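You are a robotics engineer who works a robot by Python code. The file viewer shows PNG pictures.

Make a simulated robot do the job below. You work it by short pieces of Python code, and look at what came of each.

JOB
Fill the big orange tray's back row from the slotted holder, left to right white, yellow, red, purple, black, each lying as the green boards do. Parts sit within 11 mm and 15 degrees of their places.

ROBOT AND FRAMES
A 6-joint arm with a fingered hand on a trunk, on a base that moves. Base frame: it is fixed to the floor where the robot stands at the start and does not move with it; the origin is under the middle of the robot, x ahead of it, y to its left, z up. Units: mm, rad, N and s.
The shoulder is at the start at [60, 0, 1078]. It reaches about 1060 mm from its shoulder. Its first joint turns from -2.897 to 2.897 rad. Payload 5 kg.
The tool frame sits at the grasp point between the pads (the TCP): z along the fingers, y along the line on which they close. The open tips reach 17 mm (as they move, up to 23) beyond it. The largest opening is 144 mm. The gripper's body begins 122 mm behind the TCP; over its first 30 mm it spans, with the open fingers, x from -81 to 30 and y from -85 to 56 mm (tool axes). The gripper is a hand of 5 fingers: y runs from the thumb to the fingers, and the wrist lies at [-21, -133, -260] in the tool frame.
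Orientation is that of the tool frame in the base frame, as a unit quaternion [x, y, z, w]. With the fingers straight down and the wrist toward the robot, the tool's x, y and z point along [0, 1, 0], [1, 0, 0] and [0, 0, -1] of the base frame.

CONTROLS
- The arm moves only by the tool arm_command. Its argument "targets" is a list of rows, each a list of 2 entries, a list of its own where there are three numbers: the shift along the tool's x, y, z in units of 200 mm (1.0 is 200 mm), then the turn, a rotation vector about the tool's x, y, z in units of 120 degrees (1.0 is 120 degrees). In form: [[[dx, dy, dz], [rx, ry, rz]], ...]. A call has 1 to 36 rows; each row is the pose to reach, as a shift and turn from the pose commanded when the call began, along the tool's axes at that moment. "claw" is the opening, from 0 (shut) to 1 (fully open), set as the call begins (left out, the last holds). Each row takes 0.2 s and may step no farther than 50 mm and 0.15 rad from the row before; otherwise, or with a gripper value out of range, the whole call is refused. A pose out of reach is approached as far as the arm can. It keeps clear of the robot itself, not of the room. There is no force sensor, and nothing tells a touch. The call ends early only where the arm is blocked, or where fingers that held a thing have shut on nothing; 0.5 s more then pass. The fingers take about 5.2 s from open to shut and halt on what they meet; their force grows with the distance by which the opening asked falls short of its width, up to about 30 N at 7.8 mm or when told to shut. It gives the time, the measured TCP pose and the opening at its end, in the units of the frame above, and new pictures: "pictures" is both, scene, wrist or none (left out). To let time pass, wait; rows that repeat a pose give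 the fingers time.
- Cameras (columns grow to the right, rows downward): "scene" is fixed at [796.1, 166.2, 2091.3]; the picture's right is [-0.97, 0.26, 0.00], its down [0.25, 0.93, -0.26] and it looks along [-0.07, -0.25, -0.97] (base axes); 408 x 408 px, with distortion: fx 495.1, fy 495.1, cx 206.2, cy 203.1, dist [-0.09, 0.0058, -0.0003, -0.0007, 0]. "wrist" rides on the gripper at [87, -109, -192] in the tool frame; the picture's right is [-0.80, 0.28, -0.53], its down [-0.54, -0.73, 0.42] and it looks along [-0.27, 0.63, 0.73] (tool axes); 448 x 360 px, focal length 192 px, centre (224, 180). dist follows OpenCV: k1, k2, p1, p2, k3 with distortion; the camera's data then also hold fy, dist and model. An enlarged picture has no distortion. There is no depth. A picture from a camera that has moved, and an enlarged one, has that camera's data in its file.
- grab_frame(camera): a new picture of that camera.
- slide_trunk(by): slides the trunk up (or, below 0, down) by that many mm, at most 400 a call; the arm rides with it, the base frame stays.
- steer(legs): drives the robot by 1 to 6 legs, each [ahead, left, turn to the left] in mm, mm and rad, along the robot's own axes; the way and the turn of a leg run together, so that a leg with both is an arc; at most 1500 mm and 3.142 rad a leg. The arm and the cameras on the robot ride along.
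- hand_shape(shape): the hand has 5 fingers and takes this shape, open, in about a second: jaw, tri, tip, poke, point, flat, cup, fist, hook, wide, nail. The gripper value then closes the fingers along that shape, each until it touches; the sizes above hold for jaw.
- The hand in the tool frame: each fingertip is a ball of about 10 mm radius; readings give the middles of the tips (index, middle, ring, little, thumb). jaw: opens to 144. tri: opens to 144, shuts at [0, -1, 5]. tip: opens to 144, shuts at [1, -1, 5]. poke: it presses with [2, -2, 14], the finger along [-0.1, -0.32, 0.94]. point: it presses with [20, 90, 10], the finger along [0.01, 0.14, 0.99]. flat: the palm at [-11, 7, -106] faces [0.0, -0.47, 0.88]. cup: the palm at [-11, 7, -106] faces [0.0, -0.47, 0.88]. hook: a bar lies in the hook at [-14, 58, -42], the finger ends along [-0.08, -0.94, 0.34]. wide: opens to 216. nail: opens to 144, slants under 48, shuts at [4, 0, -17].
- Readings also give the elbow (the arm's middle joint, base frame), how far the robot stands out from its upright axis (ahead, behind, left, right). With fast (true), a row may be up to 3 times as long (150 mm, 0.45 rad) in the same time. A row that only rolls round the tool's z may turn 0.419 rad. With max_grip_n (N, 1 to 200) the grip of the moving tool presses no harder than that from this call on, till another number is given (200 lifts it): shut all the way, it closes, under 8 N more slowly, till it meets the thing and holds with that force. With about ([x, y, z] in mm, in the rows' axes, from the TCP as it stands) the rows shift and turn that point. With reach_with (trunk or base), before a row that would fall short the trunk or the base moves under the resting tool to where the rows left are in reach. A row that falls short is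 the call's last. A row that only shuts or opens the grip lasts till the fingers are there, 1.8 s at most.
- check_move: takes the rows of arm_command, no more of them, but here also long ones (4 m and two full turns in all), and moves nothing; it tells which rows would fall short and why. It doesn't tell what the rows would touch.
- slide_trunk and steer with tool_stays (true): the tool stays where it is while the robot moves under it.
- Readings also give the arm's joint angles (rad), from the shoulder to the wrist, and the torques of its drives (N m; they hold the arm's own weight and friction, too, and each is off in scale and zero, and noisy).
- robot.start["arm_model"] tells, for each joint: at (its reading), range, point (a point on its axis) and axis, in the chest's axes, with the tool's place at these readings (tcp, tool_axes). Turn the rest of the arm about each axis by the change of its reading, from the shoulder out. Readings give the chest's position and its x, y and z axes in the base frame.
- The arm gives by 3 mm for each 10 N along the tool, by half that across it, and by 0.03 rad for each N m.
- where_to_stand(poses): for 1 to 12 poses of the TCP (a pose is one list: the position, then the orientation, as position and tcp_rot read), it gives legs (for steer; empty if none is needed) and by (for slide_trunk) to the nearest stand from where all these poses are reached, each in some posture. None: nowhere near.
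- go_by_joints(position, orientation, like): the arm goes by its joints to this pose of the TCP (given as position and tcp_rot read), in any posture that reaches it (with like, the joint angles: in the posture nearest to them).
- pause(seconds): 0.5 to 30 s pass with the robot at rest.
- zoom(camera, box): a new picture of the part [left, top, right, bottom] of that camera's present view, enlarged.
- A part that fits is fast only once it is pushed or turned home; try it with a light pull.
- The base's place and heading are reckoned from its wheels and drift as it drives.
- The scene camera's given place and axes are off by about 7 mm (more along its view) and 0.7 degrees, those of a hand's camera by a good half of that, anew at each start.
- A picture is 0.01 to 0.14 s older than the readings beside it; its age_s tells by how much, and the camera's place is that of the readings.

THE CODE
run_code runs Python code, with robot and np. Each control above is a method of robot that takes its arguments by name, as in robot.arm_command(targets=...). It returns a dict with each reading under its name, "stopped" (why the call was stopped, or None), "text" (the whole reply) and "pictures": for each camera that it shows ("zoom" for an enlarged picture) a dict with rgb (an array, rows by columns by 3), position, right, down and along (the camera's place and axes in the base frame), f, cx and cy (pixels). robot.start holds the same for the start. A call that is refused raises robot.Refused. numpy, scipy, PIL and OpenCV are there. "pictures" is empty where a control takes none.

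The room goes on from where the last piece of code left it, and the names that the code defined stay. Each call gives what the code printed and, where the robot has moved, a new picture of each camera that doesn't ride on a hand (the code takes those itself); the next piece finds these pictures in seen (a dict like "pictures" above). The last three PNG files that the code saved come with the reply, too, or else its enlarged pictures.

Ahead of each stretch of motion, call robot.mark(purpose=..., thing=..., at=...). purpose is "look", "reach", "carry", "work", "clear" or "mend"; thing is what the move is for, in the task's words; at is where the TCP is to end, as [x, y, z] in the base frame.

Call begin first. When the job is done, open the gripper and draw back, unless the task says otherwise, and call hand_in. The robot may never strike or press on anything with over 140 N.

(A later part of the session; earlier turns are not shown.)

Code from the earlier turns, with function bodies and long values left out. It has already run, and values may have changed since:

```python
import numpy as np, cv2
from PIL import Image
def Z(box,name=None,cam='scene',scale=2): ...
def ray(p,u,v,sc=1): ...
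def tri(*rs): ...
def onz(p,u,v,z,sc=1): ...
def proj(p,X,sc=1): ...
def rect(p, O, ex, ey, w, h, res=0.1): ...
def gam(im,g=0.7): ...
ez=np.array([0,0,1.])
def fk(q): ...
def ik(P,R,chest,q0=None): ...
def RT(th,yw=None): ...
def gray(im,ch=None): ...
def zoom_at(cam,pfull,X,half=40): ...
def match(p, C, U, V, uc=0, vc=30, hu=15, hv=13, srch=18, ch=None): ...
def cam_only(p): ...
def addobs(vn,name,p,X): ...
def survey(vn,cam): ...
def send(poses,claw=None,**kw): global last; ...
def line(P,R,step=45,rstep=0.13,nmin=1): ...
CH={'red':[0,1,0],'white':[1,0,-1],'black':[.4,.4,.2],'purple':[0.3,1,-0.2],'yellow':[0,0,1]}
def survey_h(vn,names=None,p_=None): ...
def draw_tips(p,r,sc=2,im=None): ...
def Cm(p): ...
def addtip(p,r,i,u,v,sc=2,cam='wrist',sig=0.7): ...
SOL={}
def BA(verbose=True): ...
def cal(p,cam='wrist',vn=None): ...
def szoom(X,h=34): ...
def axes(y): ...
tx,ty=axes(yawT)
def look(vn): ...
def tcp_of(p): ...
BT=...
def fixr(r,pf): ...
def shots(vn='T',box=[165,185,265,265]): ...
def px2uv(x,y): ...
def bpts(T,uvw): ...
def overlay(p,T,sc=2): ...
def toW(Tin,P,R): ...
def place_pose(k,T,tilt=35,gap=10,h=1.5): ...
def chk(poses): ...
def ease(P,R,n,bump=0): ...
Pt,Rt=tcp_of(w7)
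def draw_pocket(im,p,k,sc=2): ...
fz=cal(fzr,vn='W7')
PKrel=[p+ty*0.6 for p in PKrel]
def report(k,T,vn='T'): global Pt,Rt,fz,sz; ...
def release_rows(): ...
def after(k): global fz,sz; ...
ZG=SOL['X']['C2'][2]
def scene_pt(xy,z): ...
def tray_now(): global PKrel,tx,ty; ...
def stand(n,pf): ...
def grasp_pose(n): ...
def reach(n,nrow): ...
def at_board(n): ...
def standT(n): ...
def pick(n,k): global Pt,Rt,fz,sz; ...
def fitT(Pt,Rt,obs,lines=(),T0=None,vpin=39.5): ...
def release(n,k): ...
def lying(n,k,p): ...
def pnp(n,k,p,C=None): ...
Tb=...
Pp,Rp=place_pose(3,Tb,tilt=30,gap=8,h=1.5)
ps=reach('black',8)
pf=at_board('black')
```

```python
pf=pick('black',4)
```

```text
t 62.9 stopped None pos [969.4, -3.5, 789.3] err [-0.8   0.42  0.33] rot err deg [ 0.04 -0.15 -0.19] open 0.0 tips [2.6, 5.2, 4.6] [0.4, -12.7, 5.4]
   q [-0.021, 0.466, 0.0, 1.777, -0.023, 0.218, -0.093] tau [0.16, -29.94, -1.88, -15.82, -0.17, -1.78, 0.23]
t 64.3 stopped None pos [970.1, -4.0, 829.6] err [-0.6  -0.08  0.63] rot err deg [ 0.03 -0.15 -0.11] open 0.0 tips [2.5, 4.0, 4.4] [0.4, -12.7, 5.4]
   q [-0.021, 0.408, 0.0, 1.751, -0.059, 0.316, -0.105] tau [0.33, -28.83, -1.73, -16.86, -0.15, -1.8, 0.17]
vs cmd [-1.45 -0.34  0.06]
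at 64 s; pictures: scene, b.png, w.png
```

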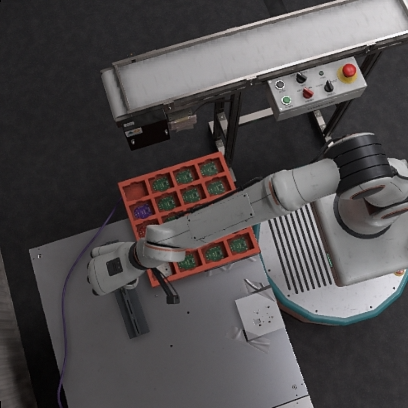

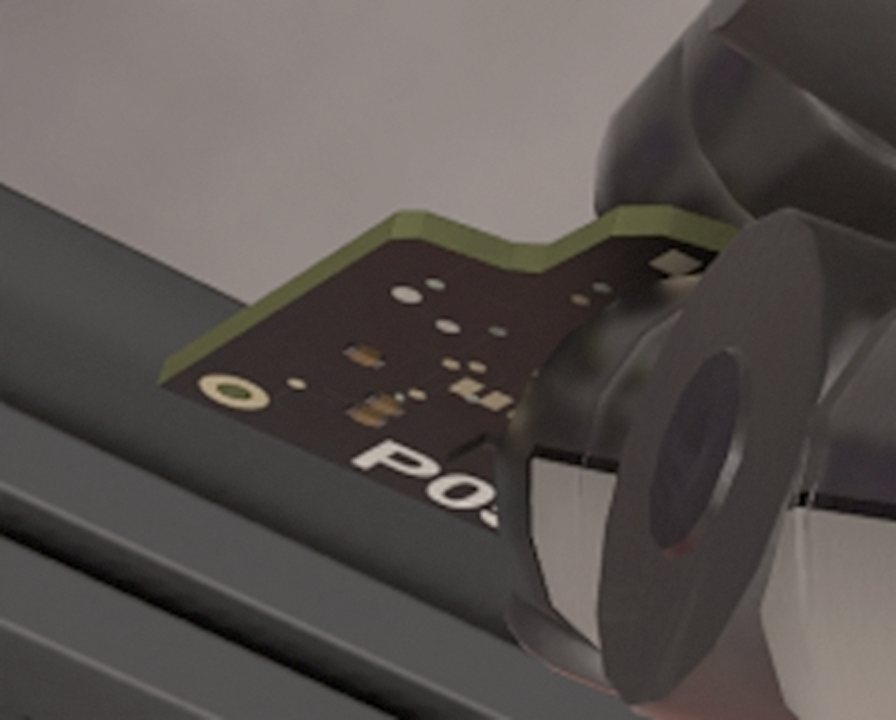

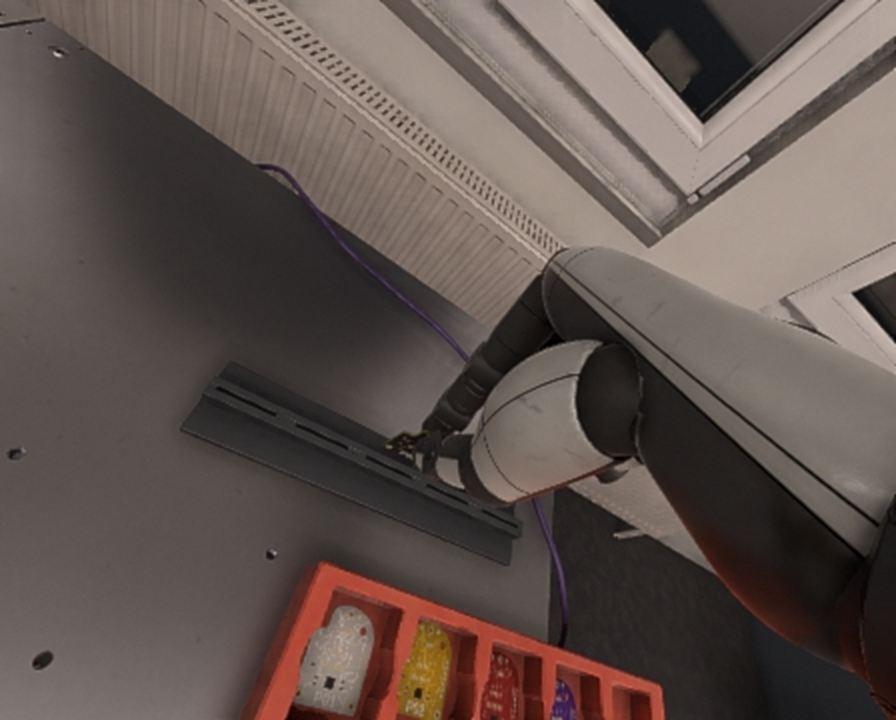

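```python
Tprev=Tb
Tb=fitT(Pt,Rt,[(fz,'BL',(158,385)),(fz,'ring',(233,392)),(fz,'r1',(365,355)),(fz,'r2',(384,405)),(fz,'r3',(367,417)),(fz,'dot',(406,294)),(fz,'dot2',(447,326)),(fz,'pad',(676,263)),(fz,'sh',(393,239))],[],vpin=39.3)
def clearance(k,T,**kw):
    P,R=place_pose(k,T,**kw);C=SOL['X']['C2']+PKrel[k]+tx*32;C[2]+=0.7
    seg=np.array([P+R@(np.array([1,20,6.])*(1-t)+np.array([3,34,-10.7])*t)-C for t in np.linspace(0,1,20)])
    return round(np.hypot(np.minimum(seg@tx,0),seg[:,2]).min(),1)
print('purple',clearance(3,Tprev,tilt=30,gap=8,h=1.5))
for tl in (22,24,26,28,30): print(tl,clearance(4,Tb,tilt=tl,gap=8,h=1.5))
```

```text
res [-0.35  0.12  0.23 -0.56  0.05  0.97  0.08  0.08 -0.39 -0.29  0.32  0.28  0.74 -0.19 -0.33 -0.21 -0.32 -0.27 -0.3   0.15] 
origin [ 1.13 -4.83 44.3 ] u [-0.99  0.11  0.  ] v [-0.  0. -1.] n [-0.11 -0.99 -0.  ] pinch uvn [-0.24 39.4  -1.21] sd [0.21 0.33 0.61] [0.26 0.24 0.77]
purple 12.3
22 16.9
24 14.9
26 12.8
28 10.8
30 8.7
at 64 s; pictures: none, as the robot has not moved
```

```python
Pp,Rp=place_pose(4,Tb,tilt=25,gap=13,h=28)
ps=ease(Pp,Rp,10,bump=6)
Pe,_=place_pose(4,Tb,tilt=25,gap=8.5,h=1.5);chk(ps+[(Pe,Rp),(Pe+tx*25+ez*23,Rp)])
r=send(ps);pf=report(4,Tb)
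```

```text
every row is in reach
fingertips at the last pose, as now bent (base frame): [[899.0, -249.0, 807.0], [929.0, -260.0, 892.0], [929.0, -284.0, 903.0], [931.0, -299.0, 911.0], [883.0, -251.0, 815.0]]
t 66.8 stopped None pos [877.7, -253.7, 816.7] err [-0.43  0.2   0.32] rot err deg [ 0.13 -0.06 -0.31] open 0.0 tips [2.5, 4.0, 4.4] [0.4, -12.7, 5.4]
   q [0.358, 0.6, 0.0, 1.382, -0.262, 1.1, -0.665] tau [0.46, -33.27, -2.01, -16.47, 0.02, -0.47, 0.2]
vs cmd [-0.1   1.5  -1.08] gap 13.084308119219827 side 1.6521578487527482 h 26.89876939719329
at 67 s; pictures: scene, b.png, a.png
```

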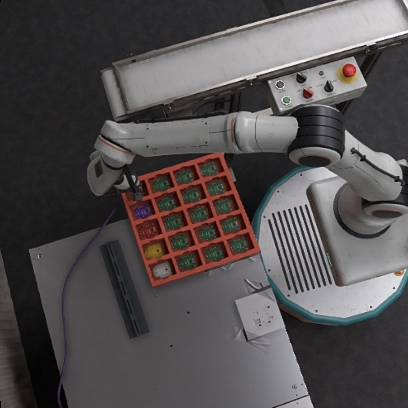

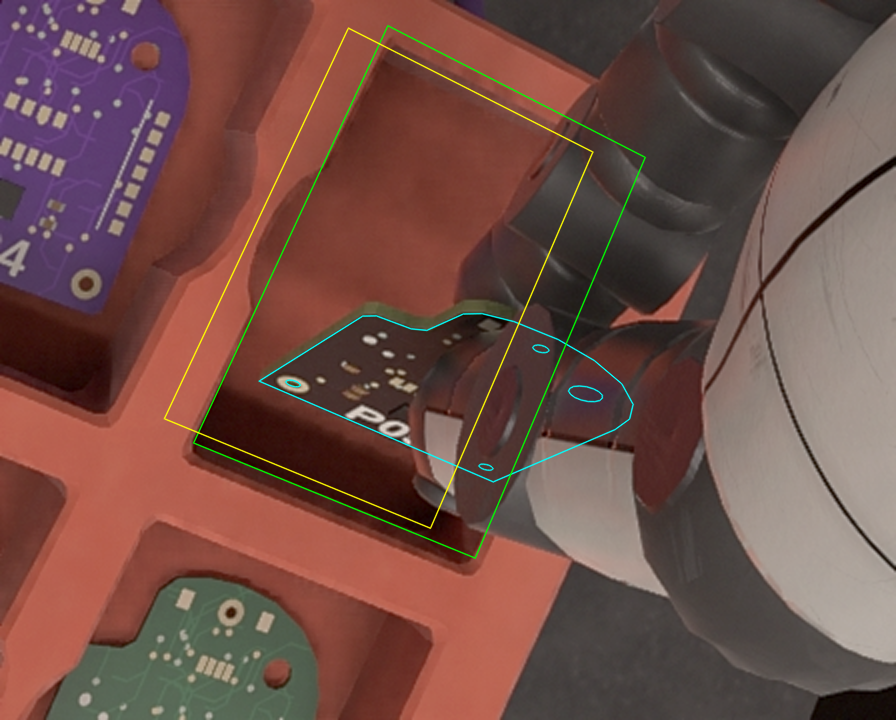

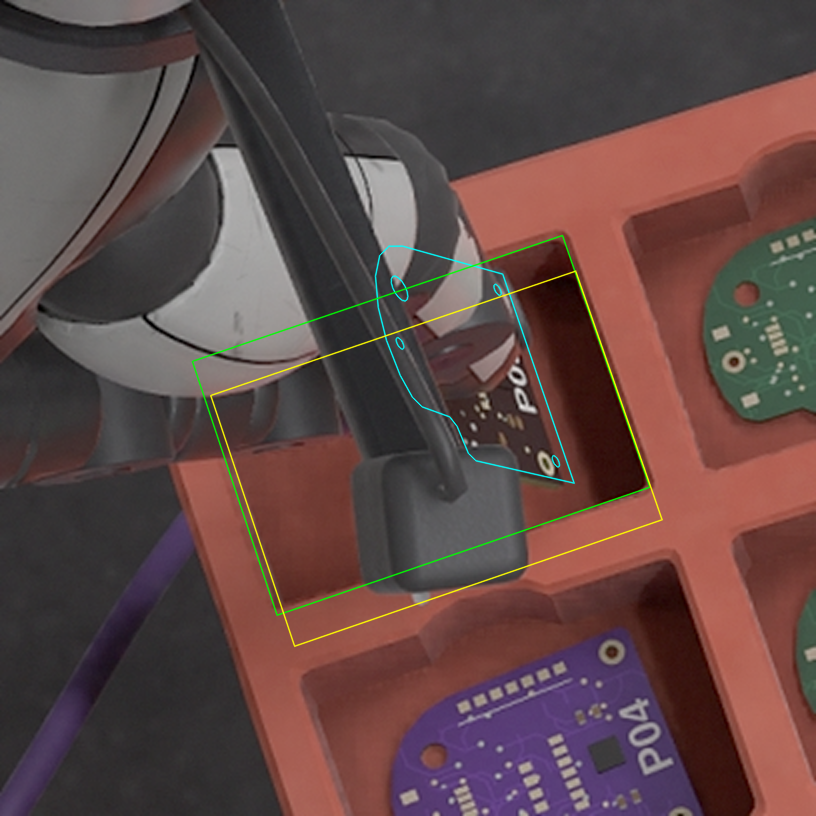

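```python
Pp,Rp=place_pose(4,Tb,tilt=25,gap=7.8,h=1.7)
r=send(ease(Pp-ty*1.3,Rp,5))
pf=report(4,Tb)
```

```text
t 68.1 stopped None pos [872.1, -254.9, 788.8] err [-0.97  0.77 -1.28] rot err deg [-0.03  0.1  -0.28] open 0.0 tips [2.5, 4.0, 4.4] [0.4, -12.7, 5.4]
   q [0.363, 0.613, 0.0, 1.428, -0.241, 1.03, -0.651] tau [-0.05, -33.6, -1.93, -15.62, 0.12, -0.54, 0.22]
vs cmd [-0.52 -0.07  0.11] gap 7.282217790897558 side -1.2809074700379846 h 1.8113847394720324
at 68 s; pictures: scene, b.png, a.png
```

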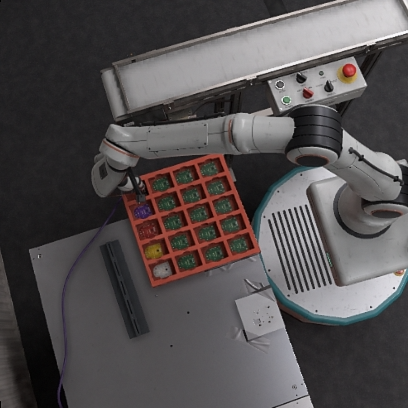

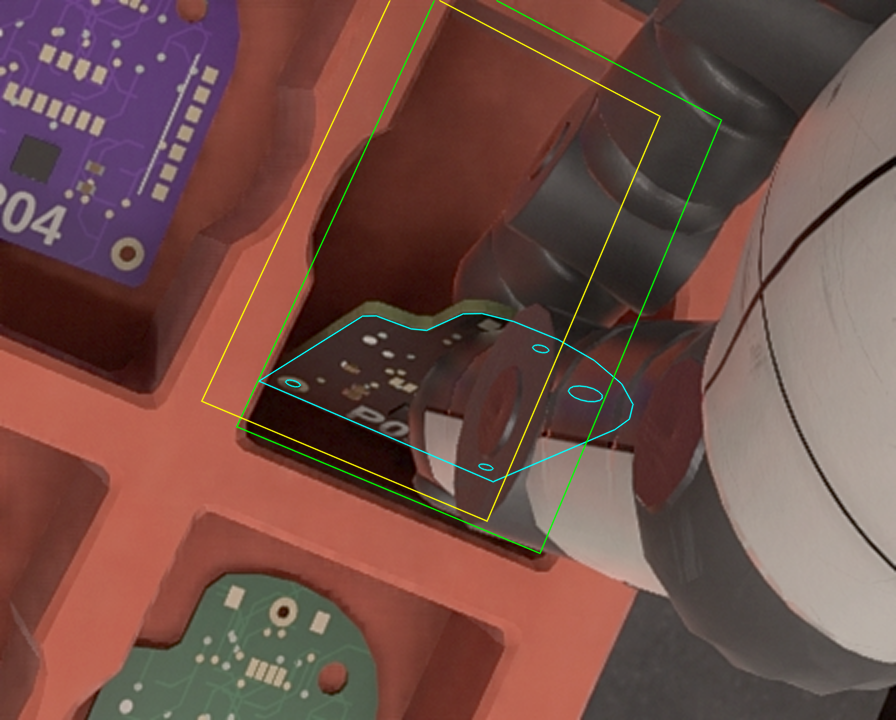

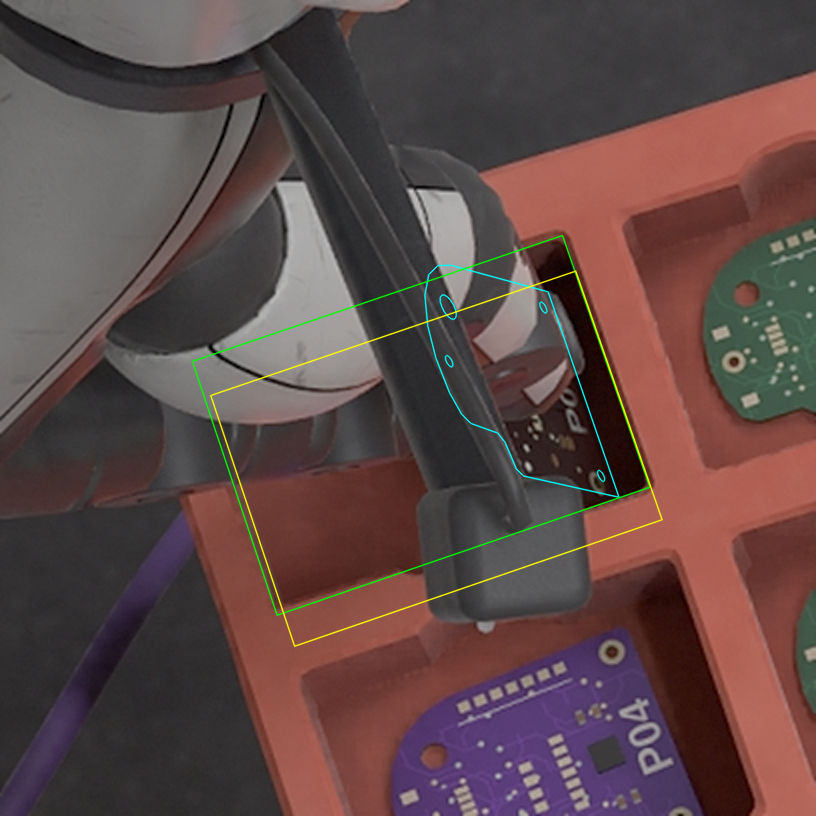

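```python
pf=release('black',4);lying('black',4,fz)
NAMES=['white','yellow','red','purple','black']
WV={}
for k,n in enumerate(NAMES):
    p=zoom_at('wrist',pf,SOL['X']['C2']+PKrel[k]-ez*15,36)
    if p is not None: WV[n]=cal(p)
Image.fromarray(pf['rgb']).resize((896,720),Image.LANCZOS).save('w.png')
```

```text
t 70.8 stopped None pos [897.4, -254.6, 813.1] err [-0.56 -1.21  0.02] rot err deg [-0.09  0.04 -0.18] open 18.7 tips [0.9, 19.3, 5.8] [-0.3, -19.6, 3.9]
   q [0.347, 0.656, 0.0, 1.299, -0.281, 1.134, -0.663] tau [0.52, -33.91, -1.86, -16.7, 0.11, -0.53, 0.18]
15 boards; turn deg -0.11 resid 0.16 pocket shifts [array([ 0.97, -0.32]), array([ 0.86, -0.33]), array([ 0.75, -0.34]), array([ 0.64, -0.35]), array([ 0.53, -0.36])]
vs cmd [-0.36 -0.71 -0.07]
black 0.97 gap 7.0 side -1.6 turn -1.4 scale 0.998
at 71 s; pictures: scene, b.png, a.png, w.png
```

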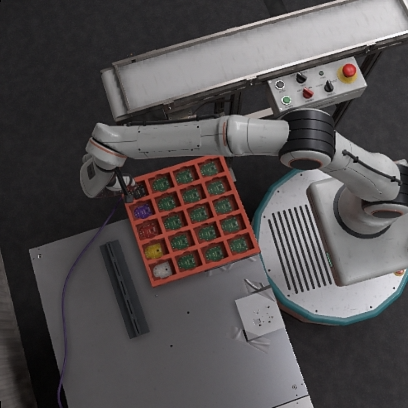

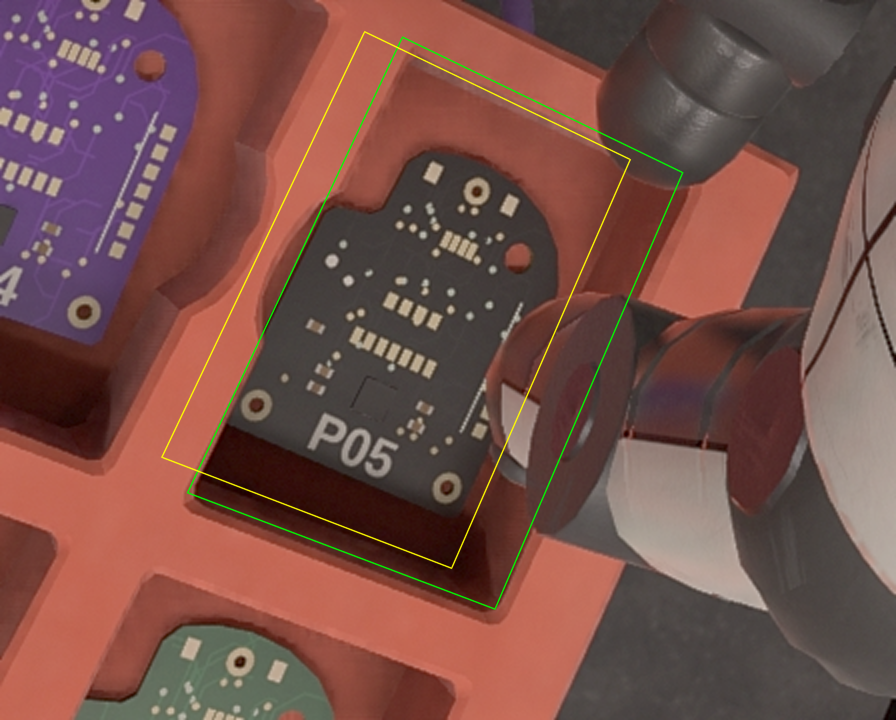

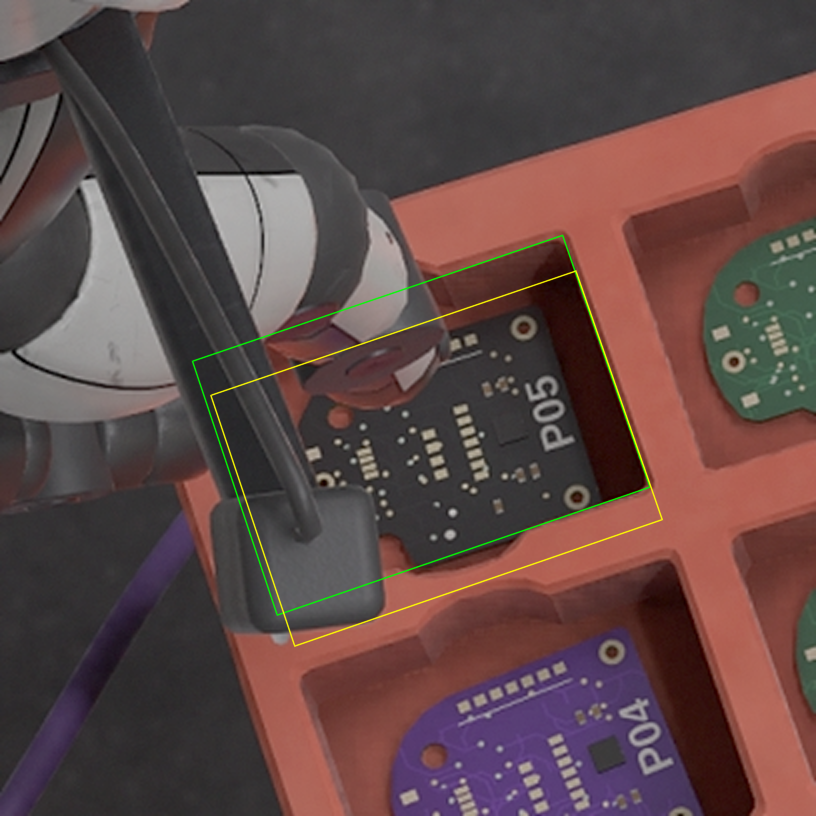

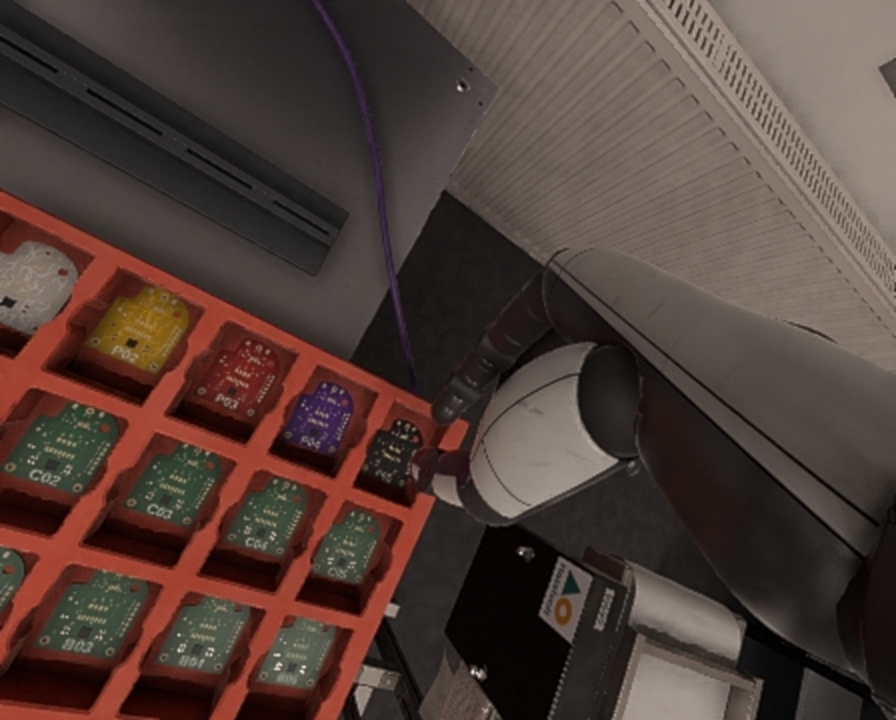

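```python
Pe=np.array([760,-300,930.])
robot.mark(purpose='clear',thing='orange tray',at=list(Pe))
ps=ease(Pe,RT(0,0.0),8,bump=20);chk(ps)
r=send(ps,claw=1)
tray_now()
SV={n:cal(szoom(SOL['X']['C2']+PKrel[k],34),'scene') for k,n in enumerate(NAMES)}
for k,n in enumerate(NAMES):
    lying(n,k,SV[n])
    try:
        A_=pnp(n,k,SV[n]);B_=pnp(n,k,WV[n])
        print('   hole heights over green level',{nm:round(tri(A_[nm],B_[nm])[0][2]-ZG,1) for nm in A_ if nm in B_})
    except Exception as e: print('   ',e)
CH['g']=None
for k in range(5):
    C=SOL['X']['C2']+PKrel[k]-tx*74;C[2]=ZG;f,cc=match(cal(szoom(C,34),'scene'),C+tx*9,-ty,tx,srch=10);d=f(0,30)-C;print('C%d'%(k+1),'gap',round(d@tx+2,1),'side',round(d@ty,1))
p=cal(Z([110,145,265,295]),'scene')
Image.fromarray(gam(rect(p,SOL['X']['C2']+PKrel[0]+tx*55+ty*50-ez*8,-ty,-tx,335,335,0.3))).save('a.png')
Z([85,140,280,350],'b.png')
```

```text
every row is in reach
fingertips at the last pose, as now bent (base frame): [[777.0, -299.0, 924.0], [752.0, -313.0, 997.0], [747.0, -335.0, 1009.0], [746.0, -351.0, 1018.0], [738.0, -299.0, 926.0]]
t 72.9 stopped None pos [758.6, -299.7, 931.5] err [-1.4  0.3  1.5] rot err deg [ 0.   -0.65 -0.24] open 136.3 tips [1.0, 80.8, 4.0] [0.3, -82.6, 3.4]
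   q [0.684, 0.031, 0.0, 1.957, 0.407, 0.834, -1.29] tau [-0.15, -20.55, -2.0, -17.33, 1.21, -0.21, 0.21]
15 boards; turn deg -0.11 resid 0.16 pocket shifts [array([ 0.97, -0.32]), array([ 0.86, -0.33]), array([ 0.75, -0.34]), array([ 0.64, -0.35]), array([ 0.53, -0.36])]
white 0.29 gap 11.6 side -0.9 turn 7.7 scale 1.065
   hole heights over green level {}
yellow 0.94 gap 17.1 side 1.9 turn -0.8 scale 0.999
   hole heights over green level {'top': np.float64(-1.7), 'L': np.float64(-0.9), 'R': np.float64(-1.3)}
red 0.98 gap 14.0 side 0.0 turn -1.2 scale 0.998
   hole heights over green level {'top': np.float64(-3.0), 'L': np.float64(-1.4), 'R': np.float64(-1.8)}
purple 0.98 gap 10.2 side 1.6 turn 3.2 scale 0.997
   hole heights over green level {'top': np.float64(-5.0), 'L': np.float64(-0.5), 'R': np.float64(1.7)}
black 0.97 gap 7.8 side -0.7 turn -1.4 scale 0.998
   hole heights over green level {'top': np.float64(38.4), 'L': np.float64(5.2), 'R': np.float64(7.7)}
C1 gap 16.3 side 1.4
C2 gap 16.2 side 1.3
C3 gap 16.1 side 1.2
C4 gap 14.0 side 1.6
C5 gap 11.0 side 1.6
at 78 s; pictures: scene, a.png, b.png
```

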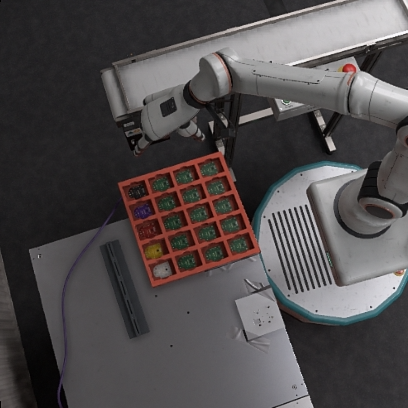

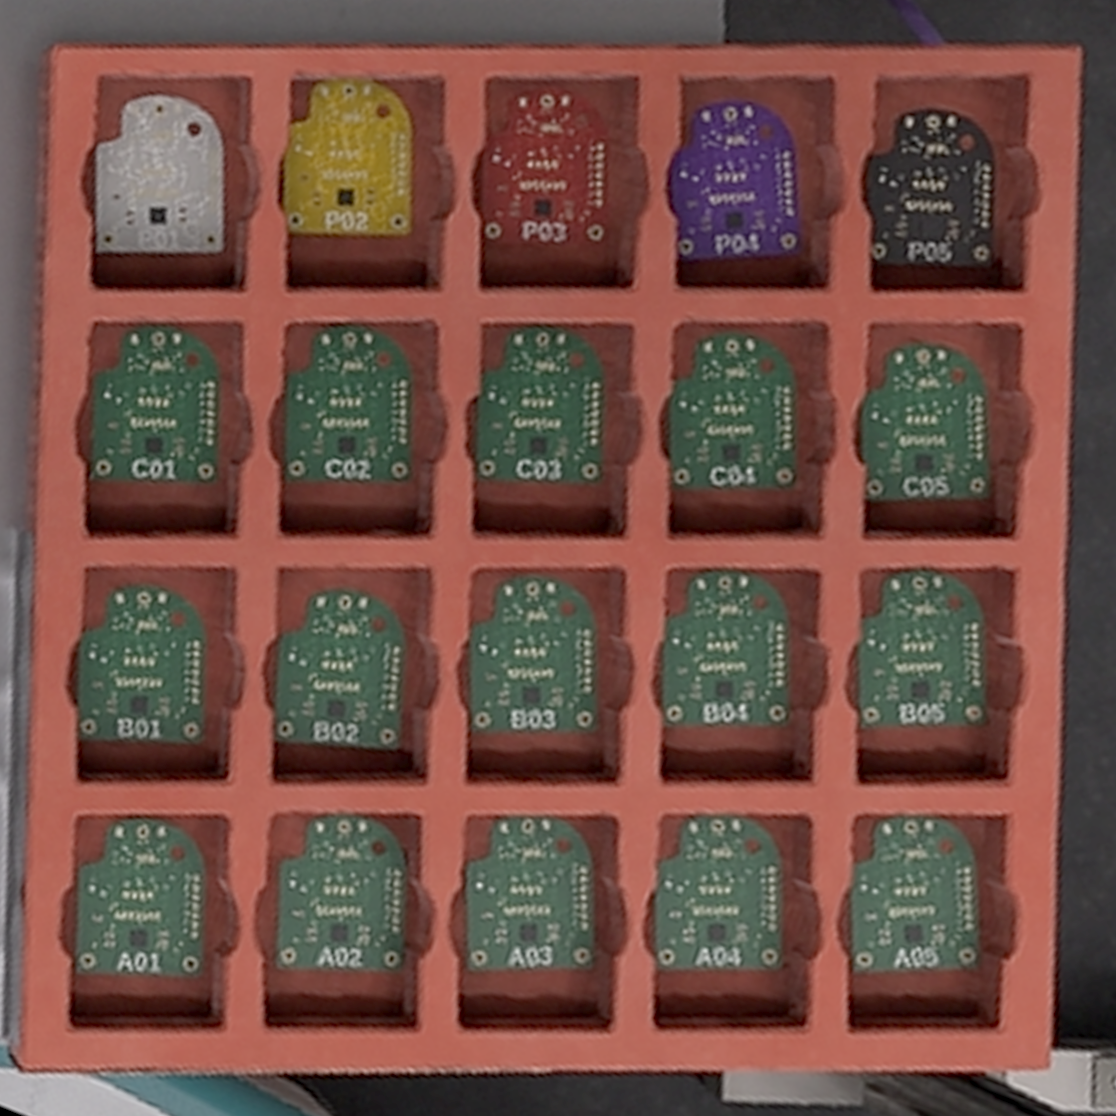

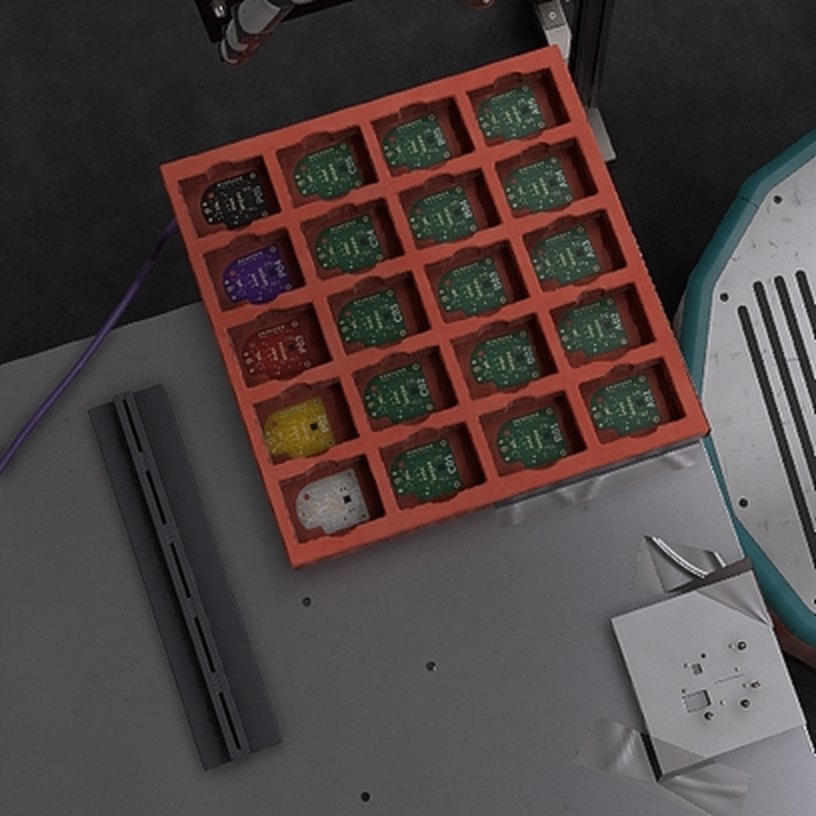

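```python
pf=look('T')
for k,n in enumerate(NAMES):
    p=cal(zoom_at('wrist',pf,SOL['X']['C2']+PKrel[k]-ez*15,36));lying(n,k,p)
    if n=='white': continue
    A_=pnp(n,k,SV[n]);B_=pnp(n,k,p)
    C=np.r_[(SOL['X']['C2']+PKrel[k])[:2],ZG]
    fa,_=match(SV[n],C+tx*9,-ty,tx,srch=12,ch=CH[n]);fb,_=match(p,C+tx*9,-ty,tx,srch=12,ch=CH[n])
    print('   heights',[round(float(tri(ray(SV[n],*proj(SV[n],fa(u,v))),ray(p,*proj(p,fb(u,v))))[0][2]-ZG),1) for u,v in((0,43),(-12,18),(12,18))])
p=zoom_at('wrist',pf,SOL['X']['C2']+PKrel[2],110);Image.fromarray(overlay(p,None)).save('a.png')
```

```text
white 0.45 gap 8.8 side 0.3 turn -1.9 scale 1.023
yellow 0.93 gap 14.6 side 1.1 turn -0.8 scale 0.997
   heights [-3.1, -3.1, -3.2]
red 0.97 gap 11.5 side -0.8 turn -1.2 scale 0.997
   heights [-3.4, -3.5, -3.7]
purple 0.96 gap 7.8 side 0.8 turn 3.1 scale 0.996
   heights [-3.7, -3.9, -4.0]
black 0.95 gap 5.5 side -1.5 turn -1.4 scale 0.996
   heights [-3.9, -4.0, -4.2]
at 82 s; pictures: a.png
```

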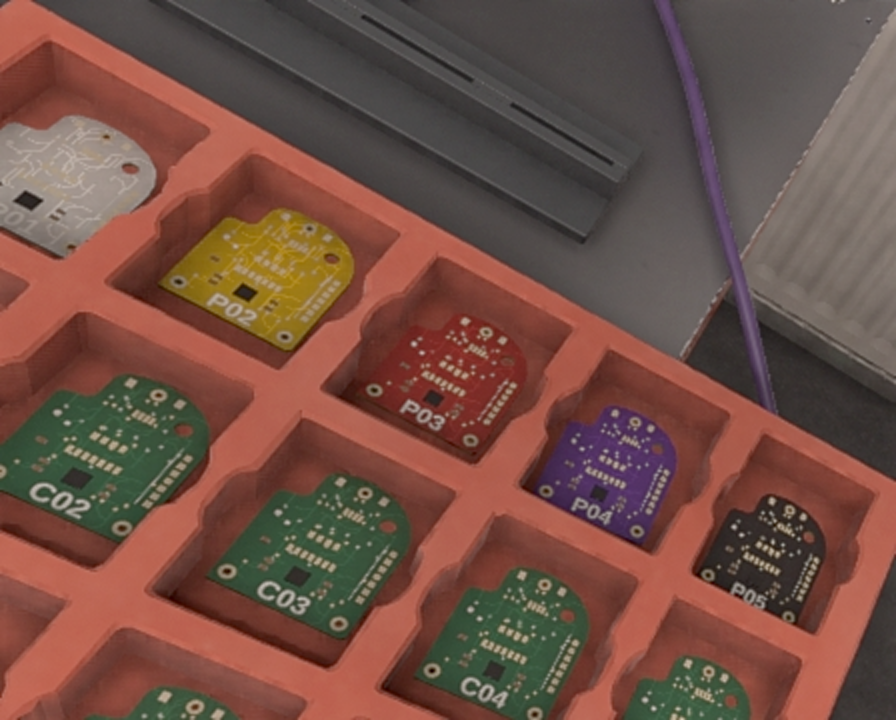

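Request:
hand_in()

```text
Handed in.
```

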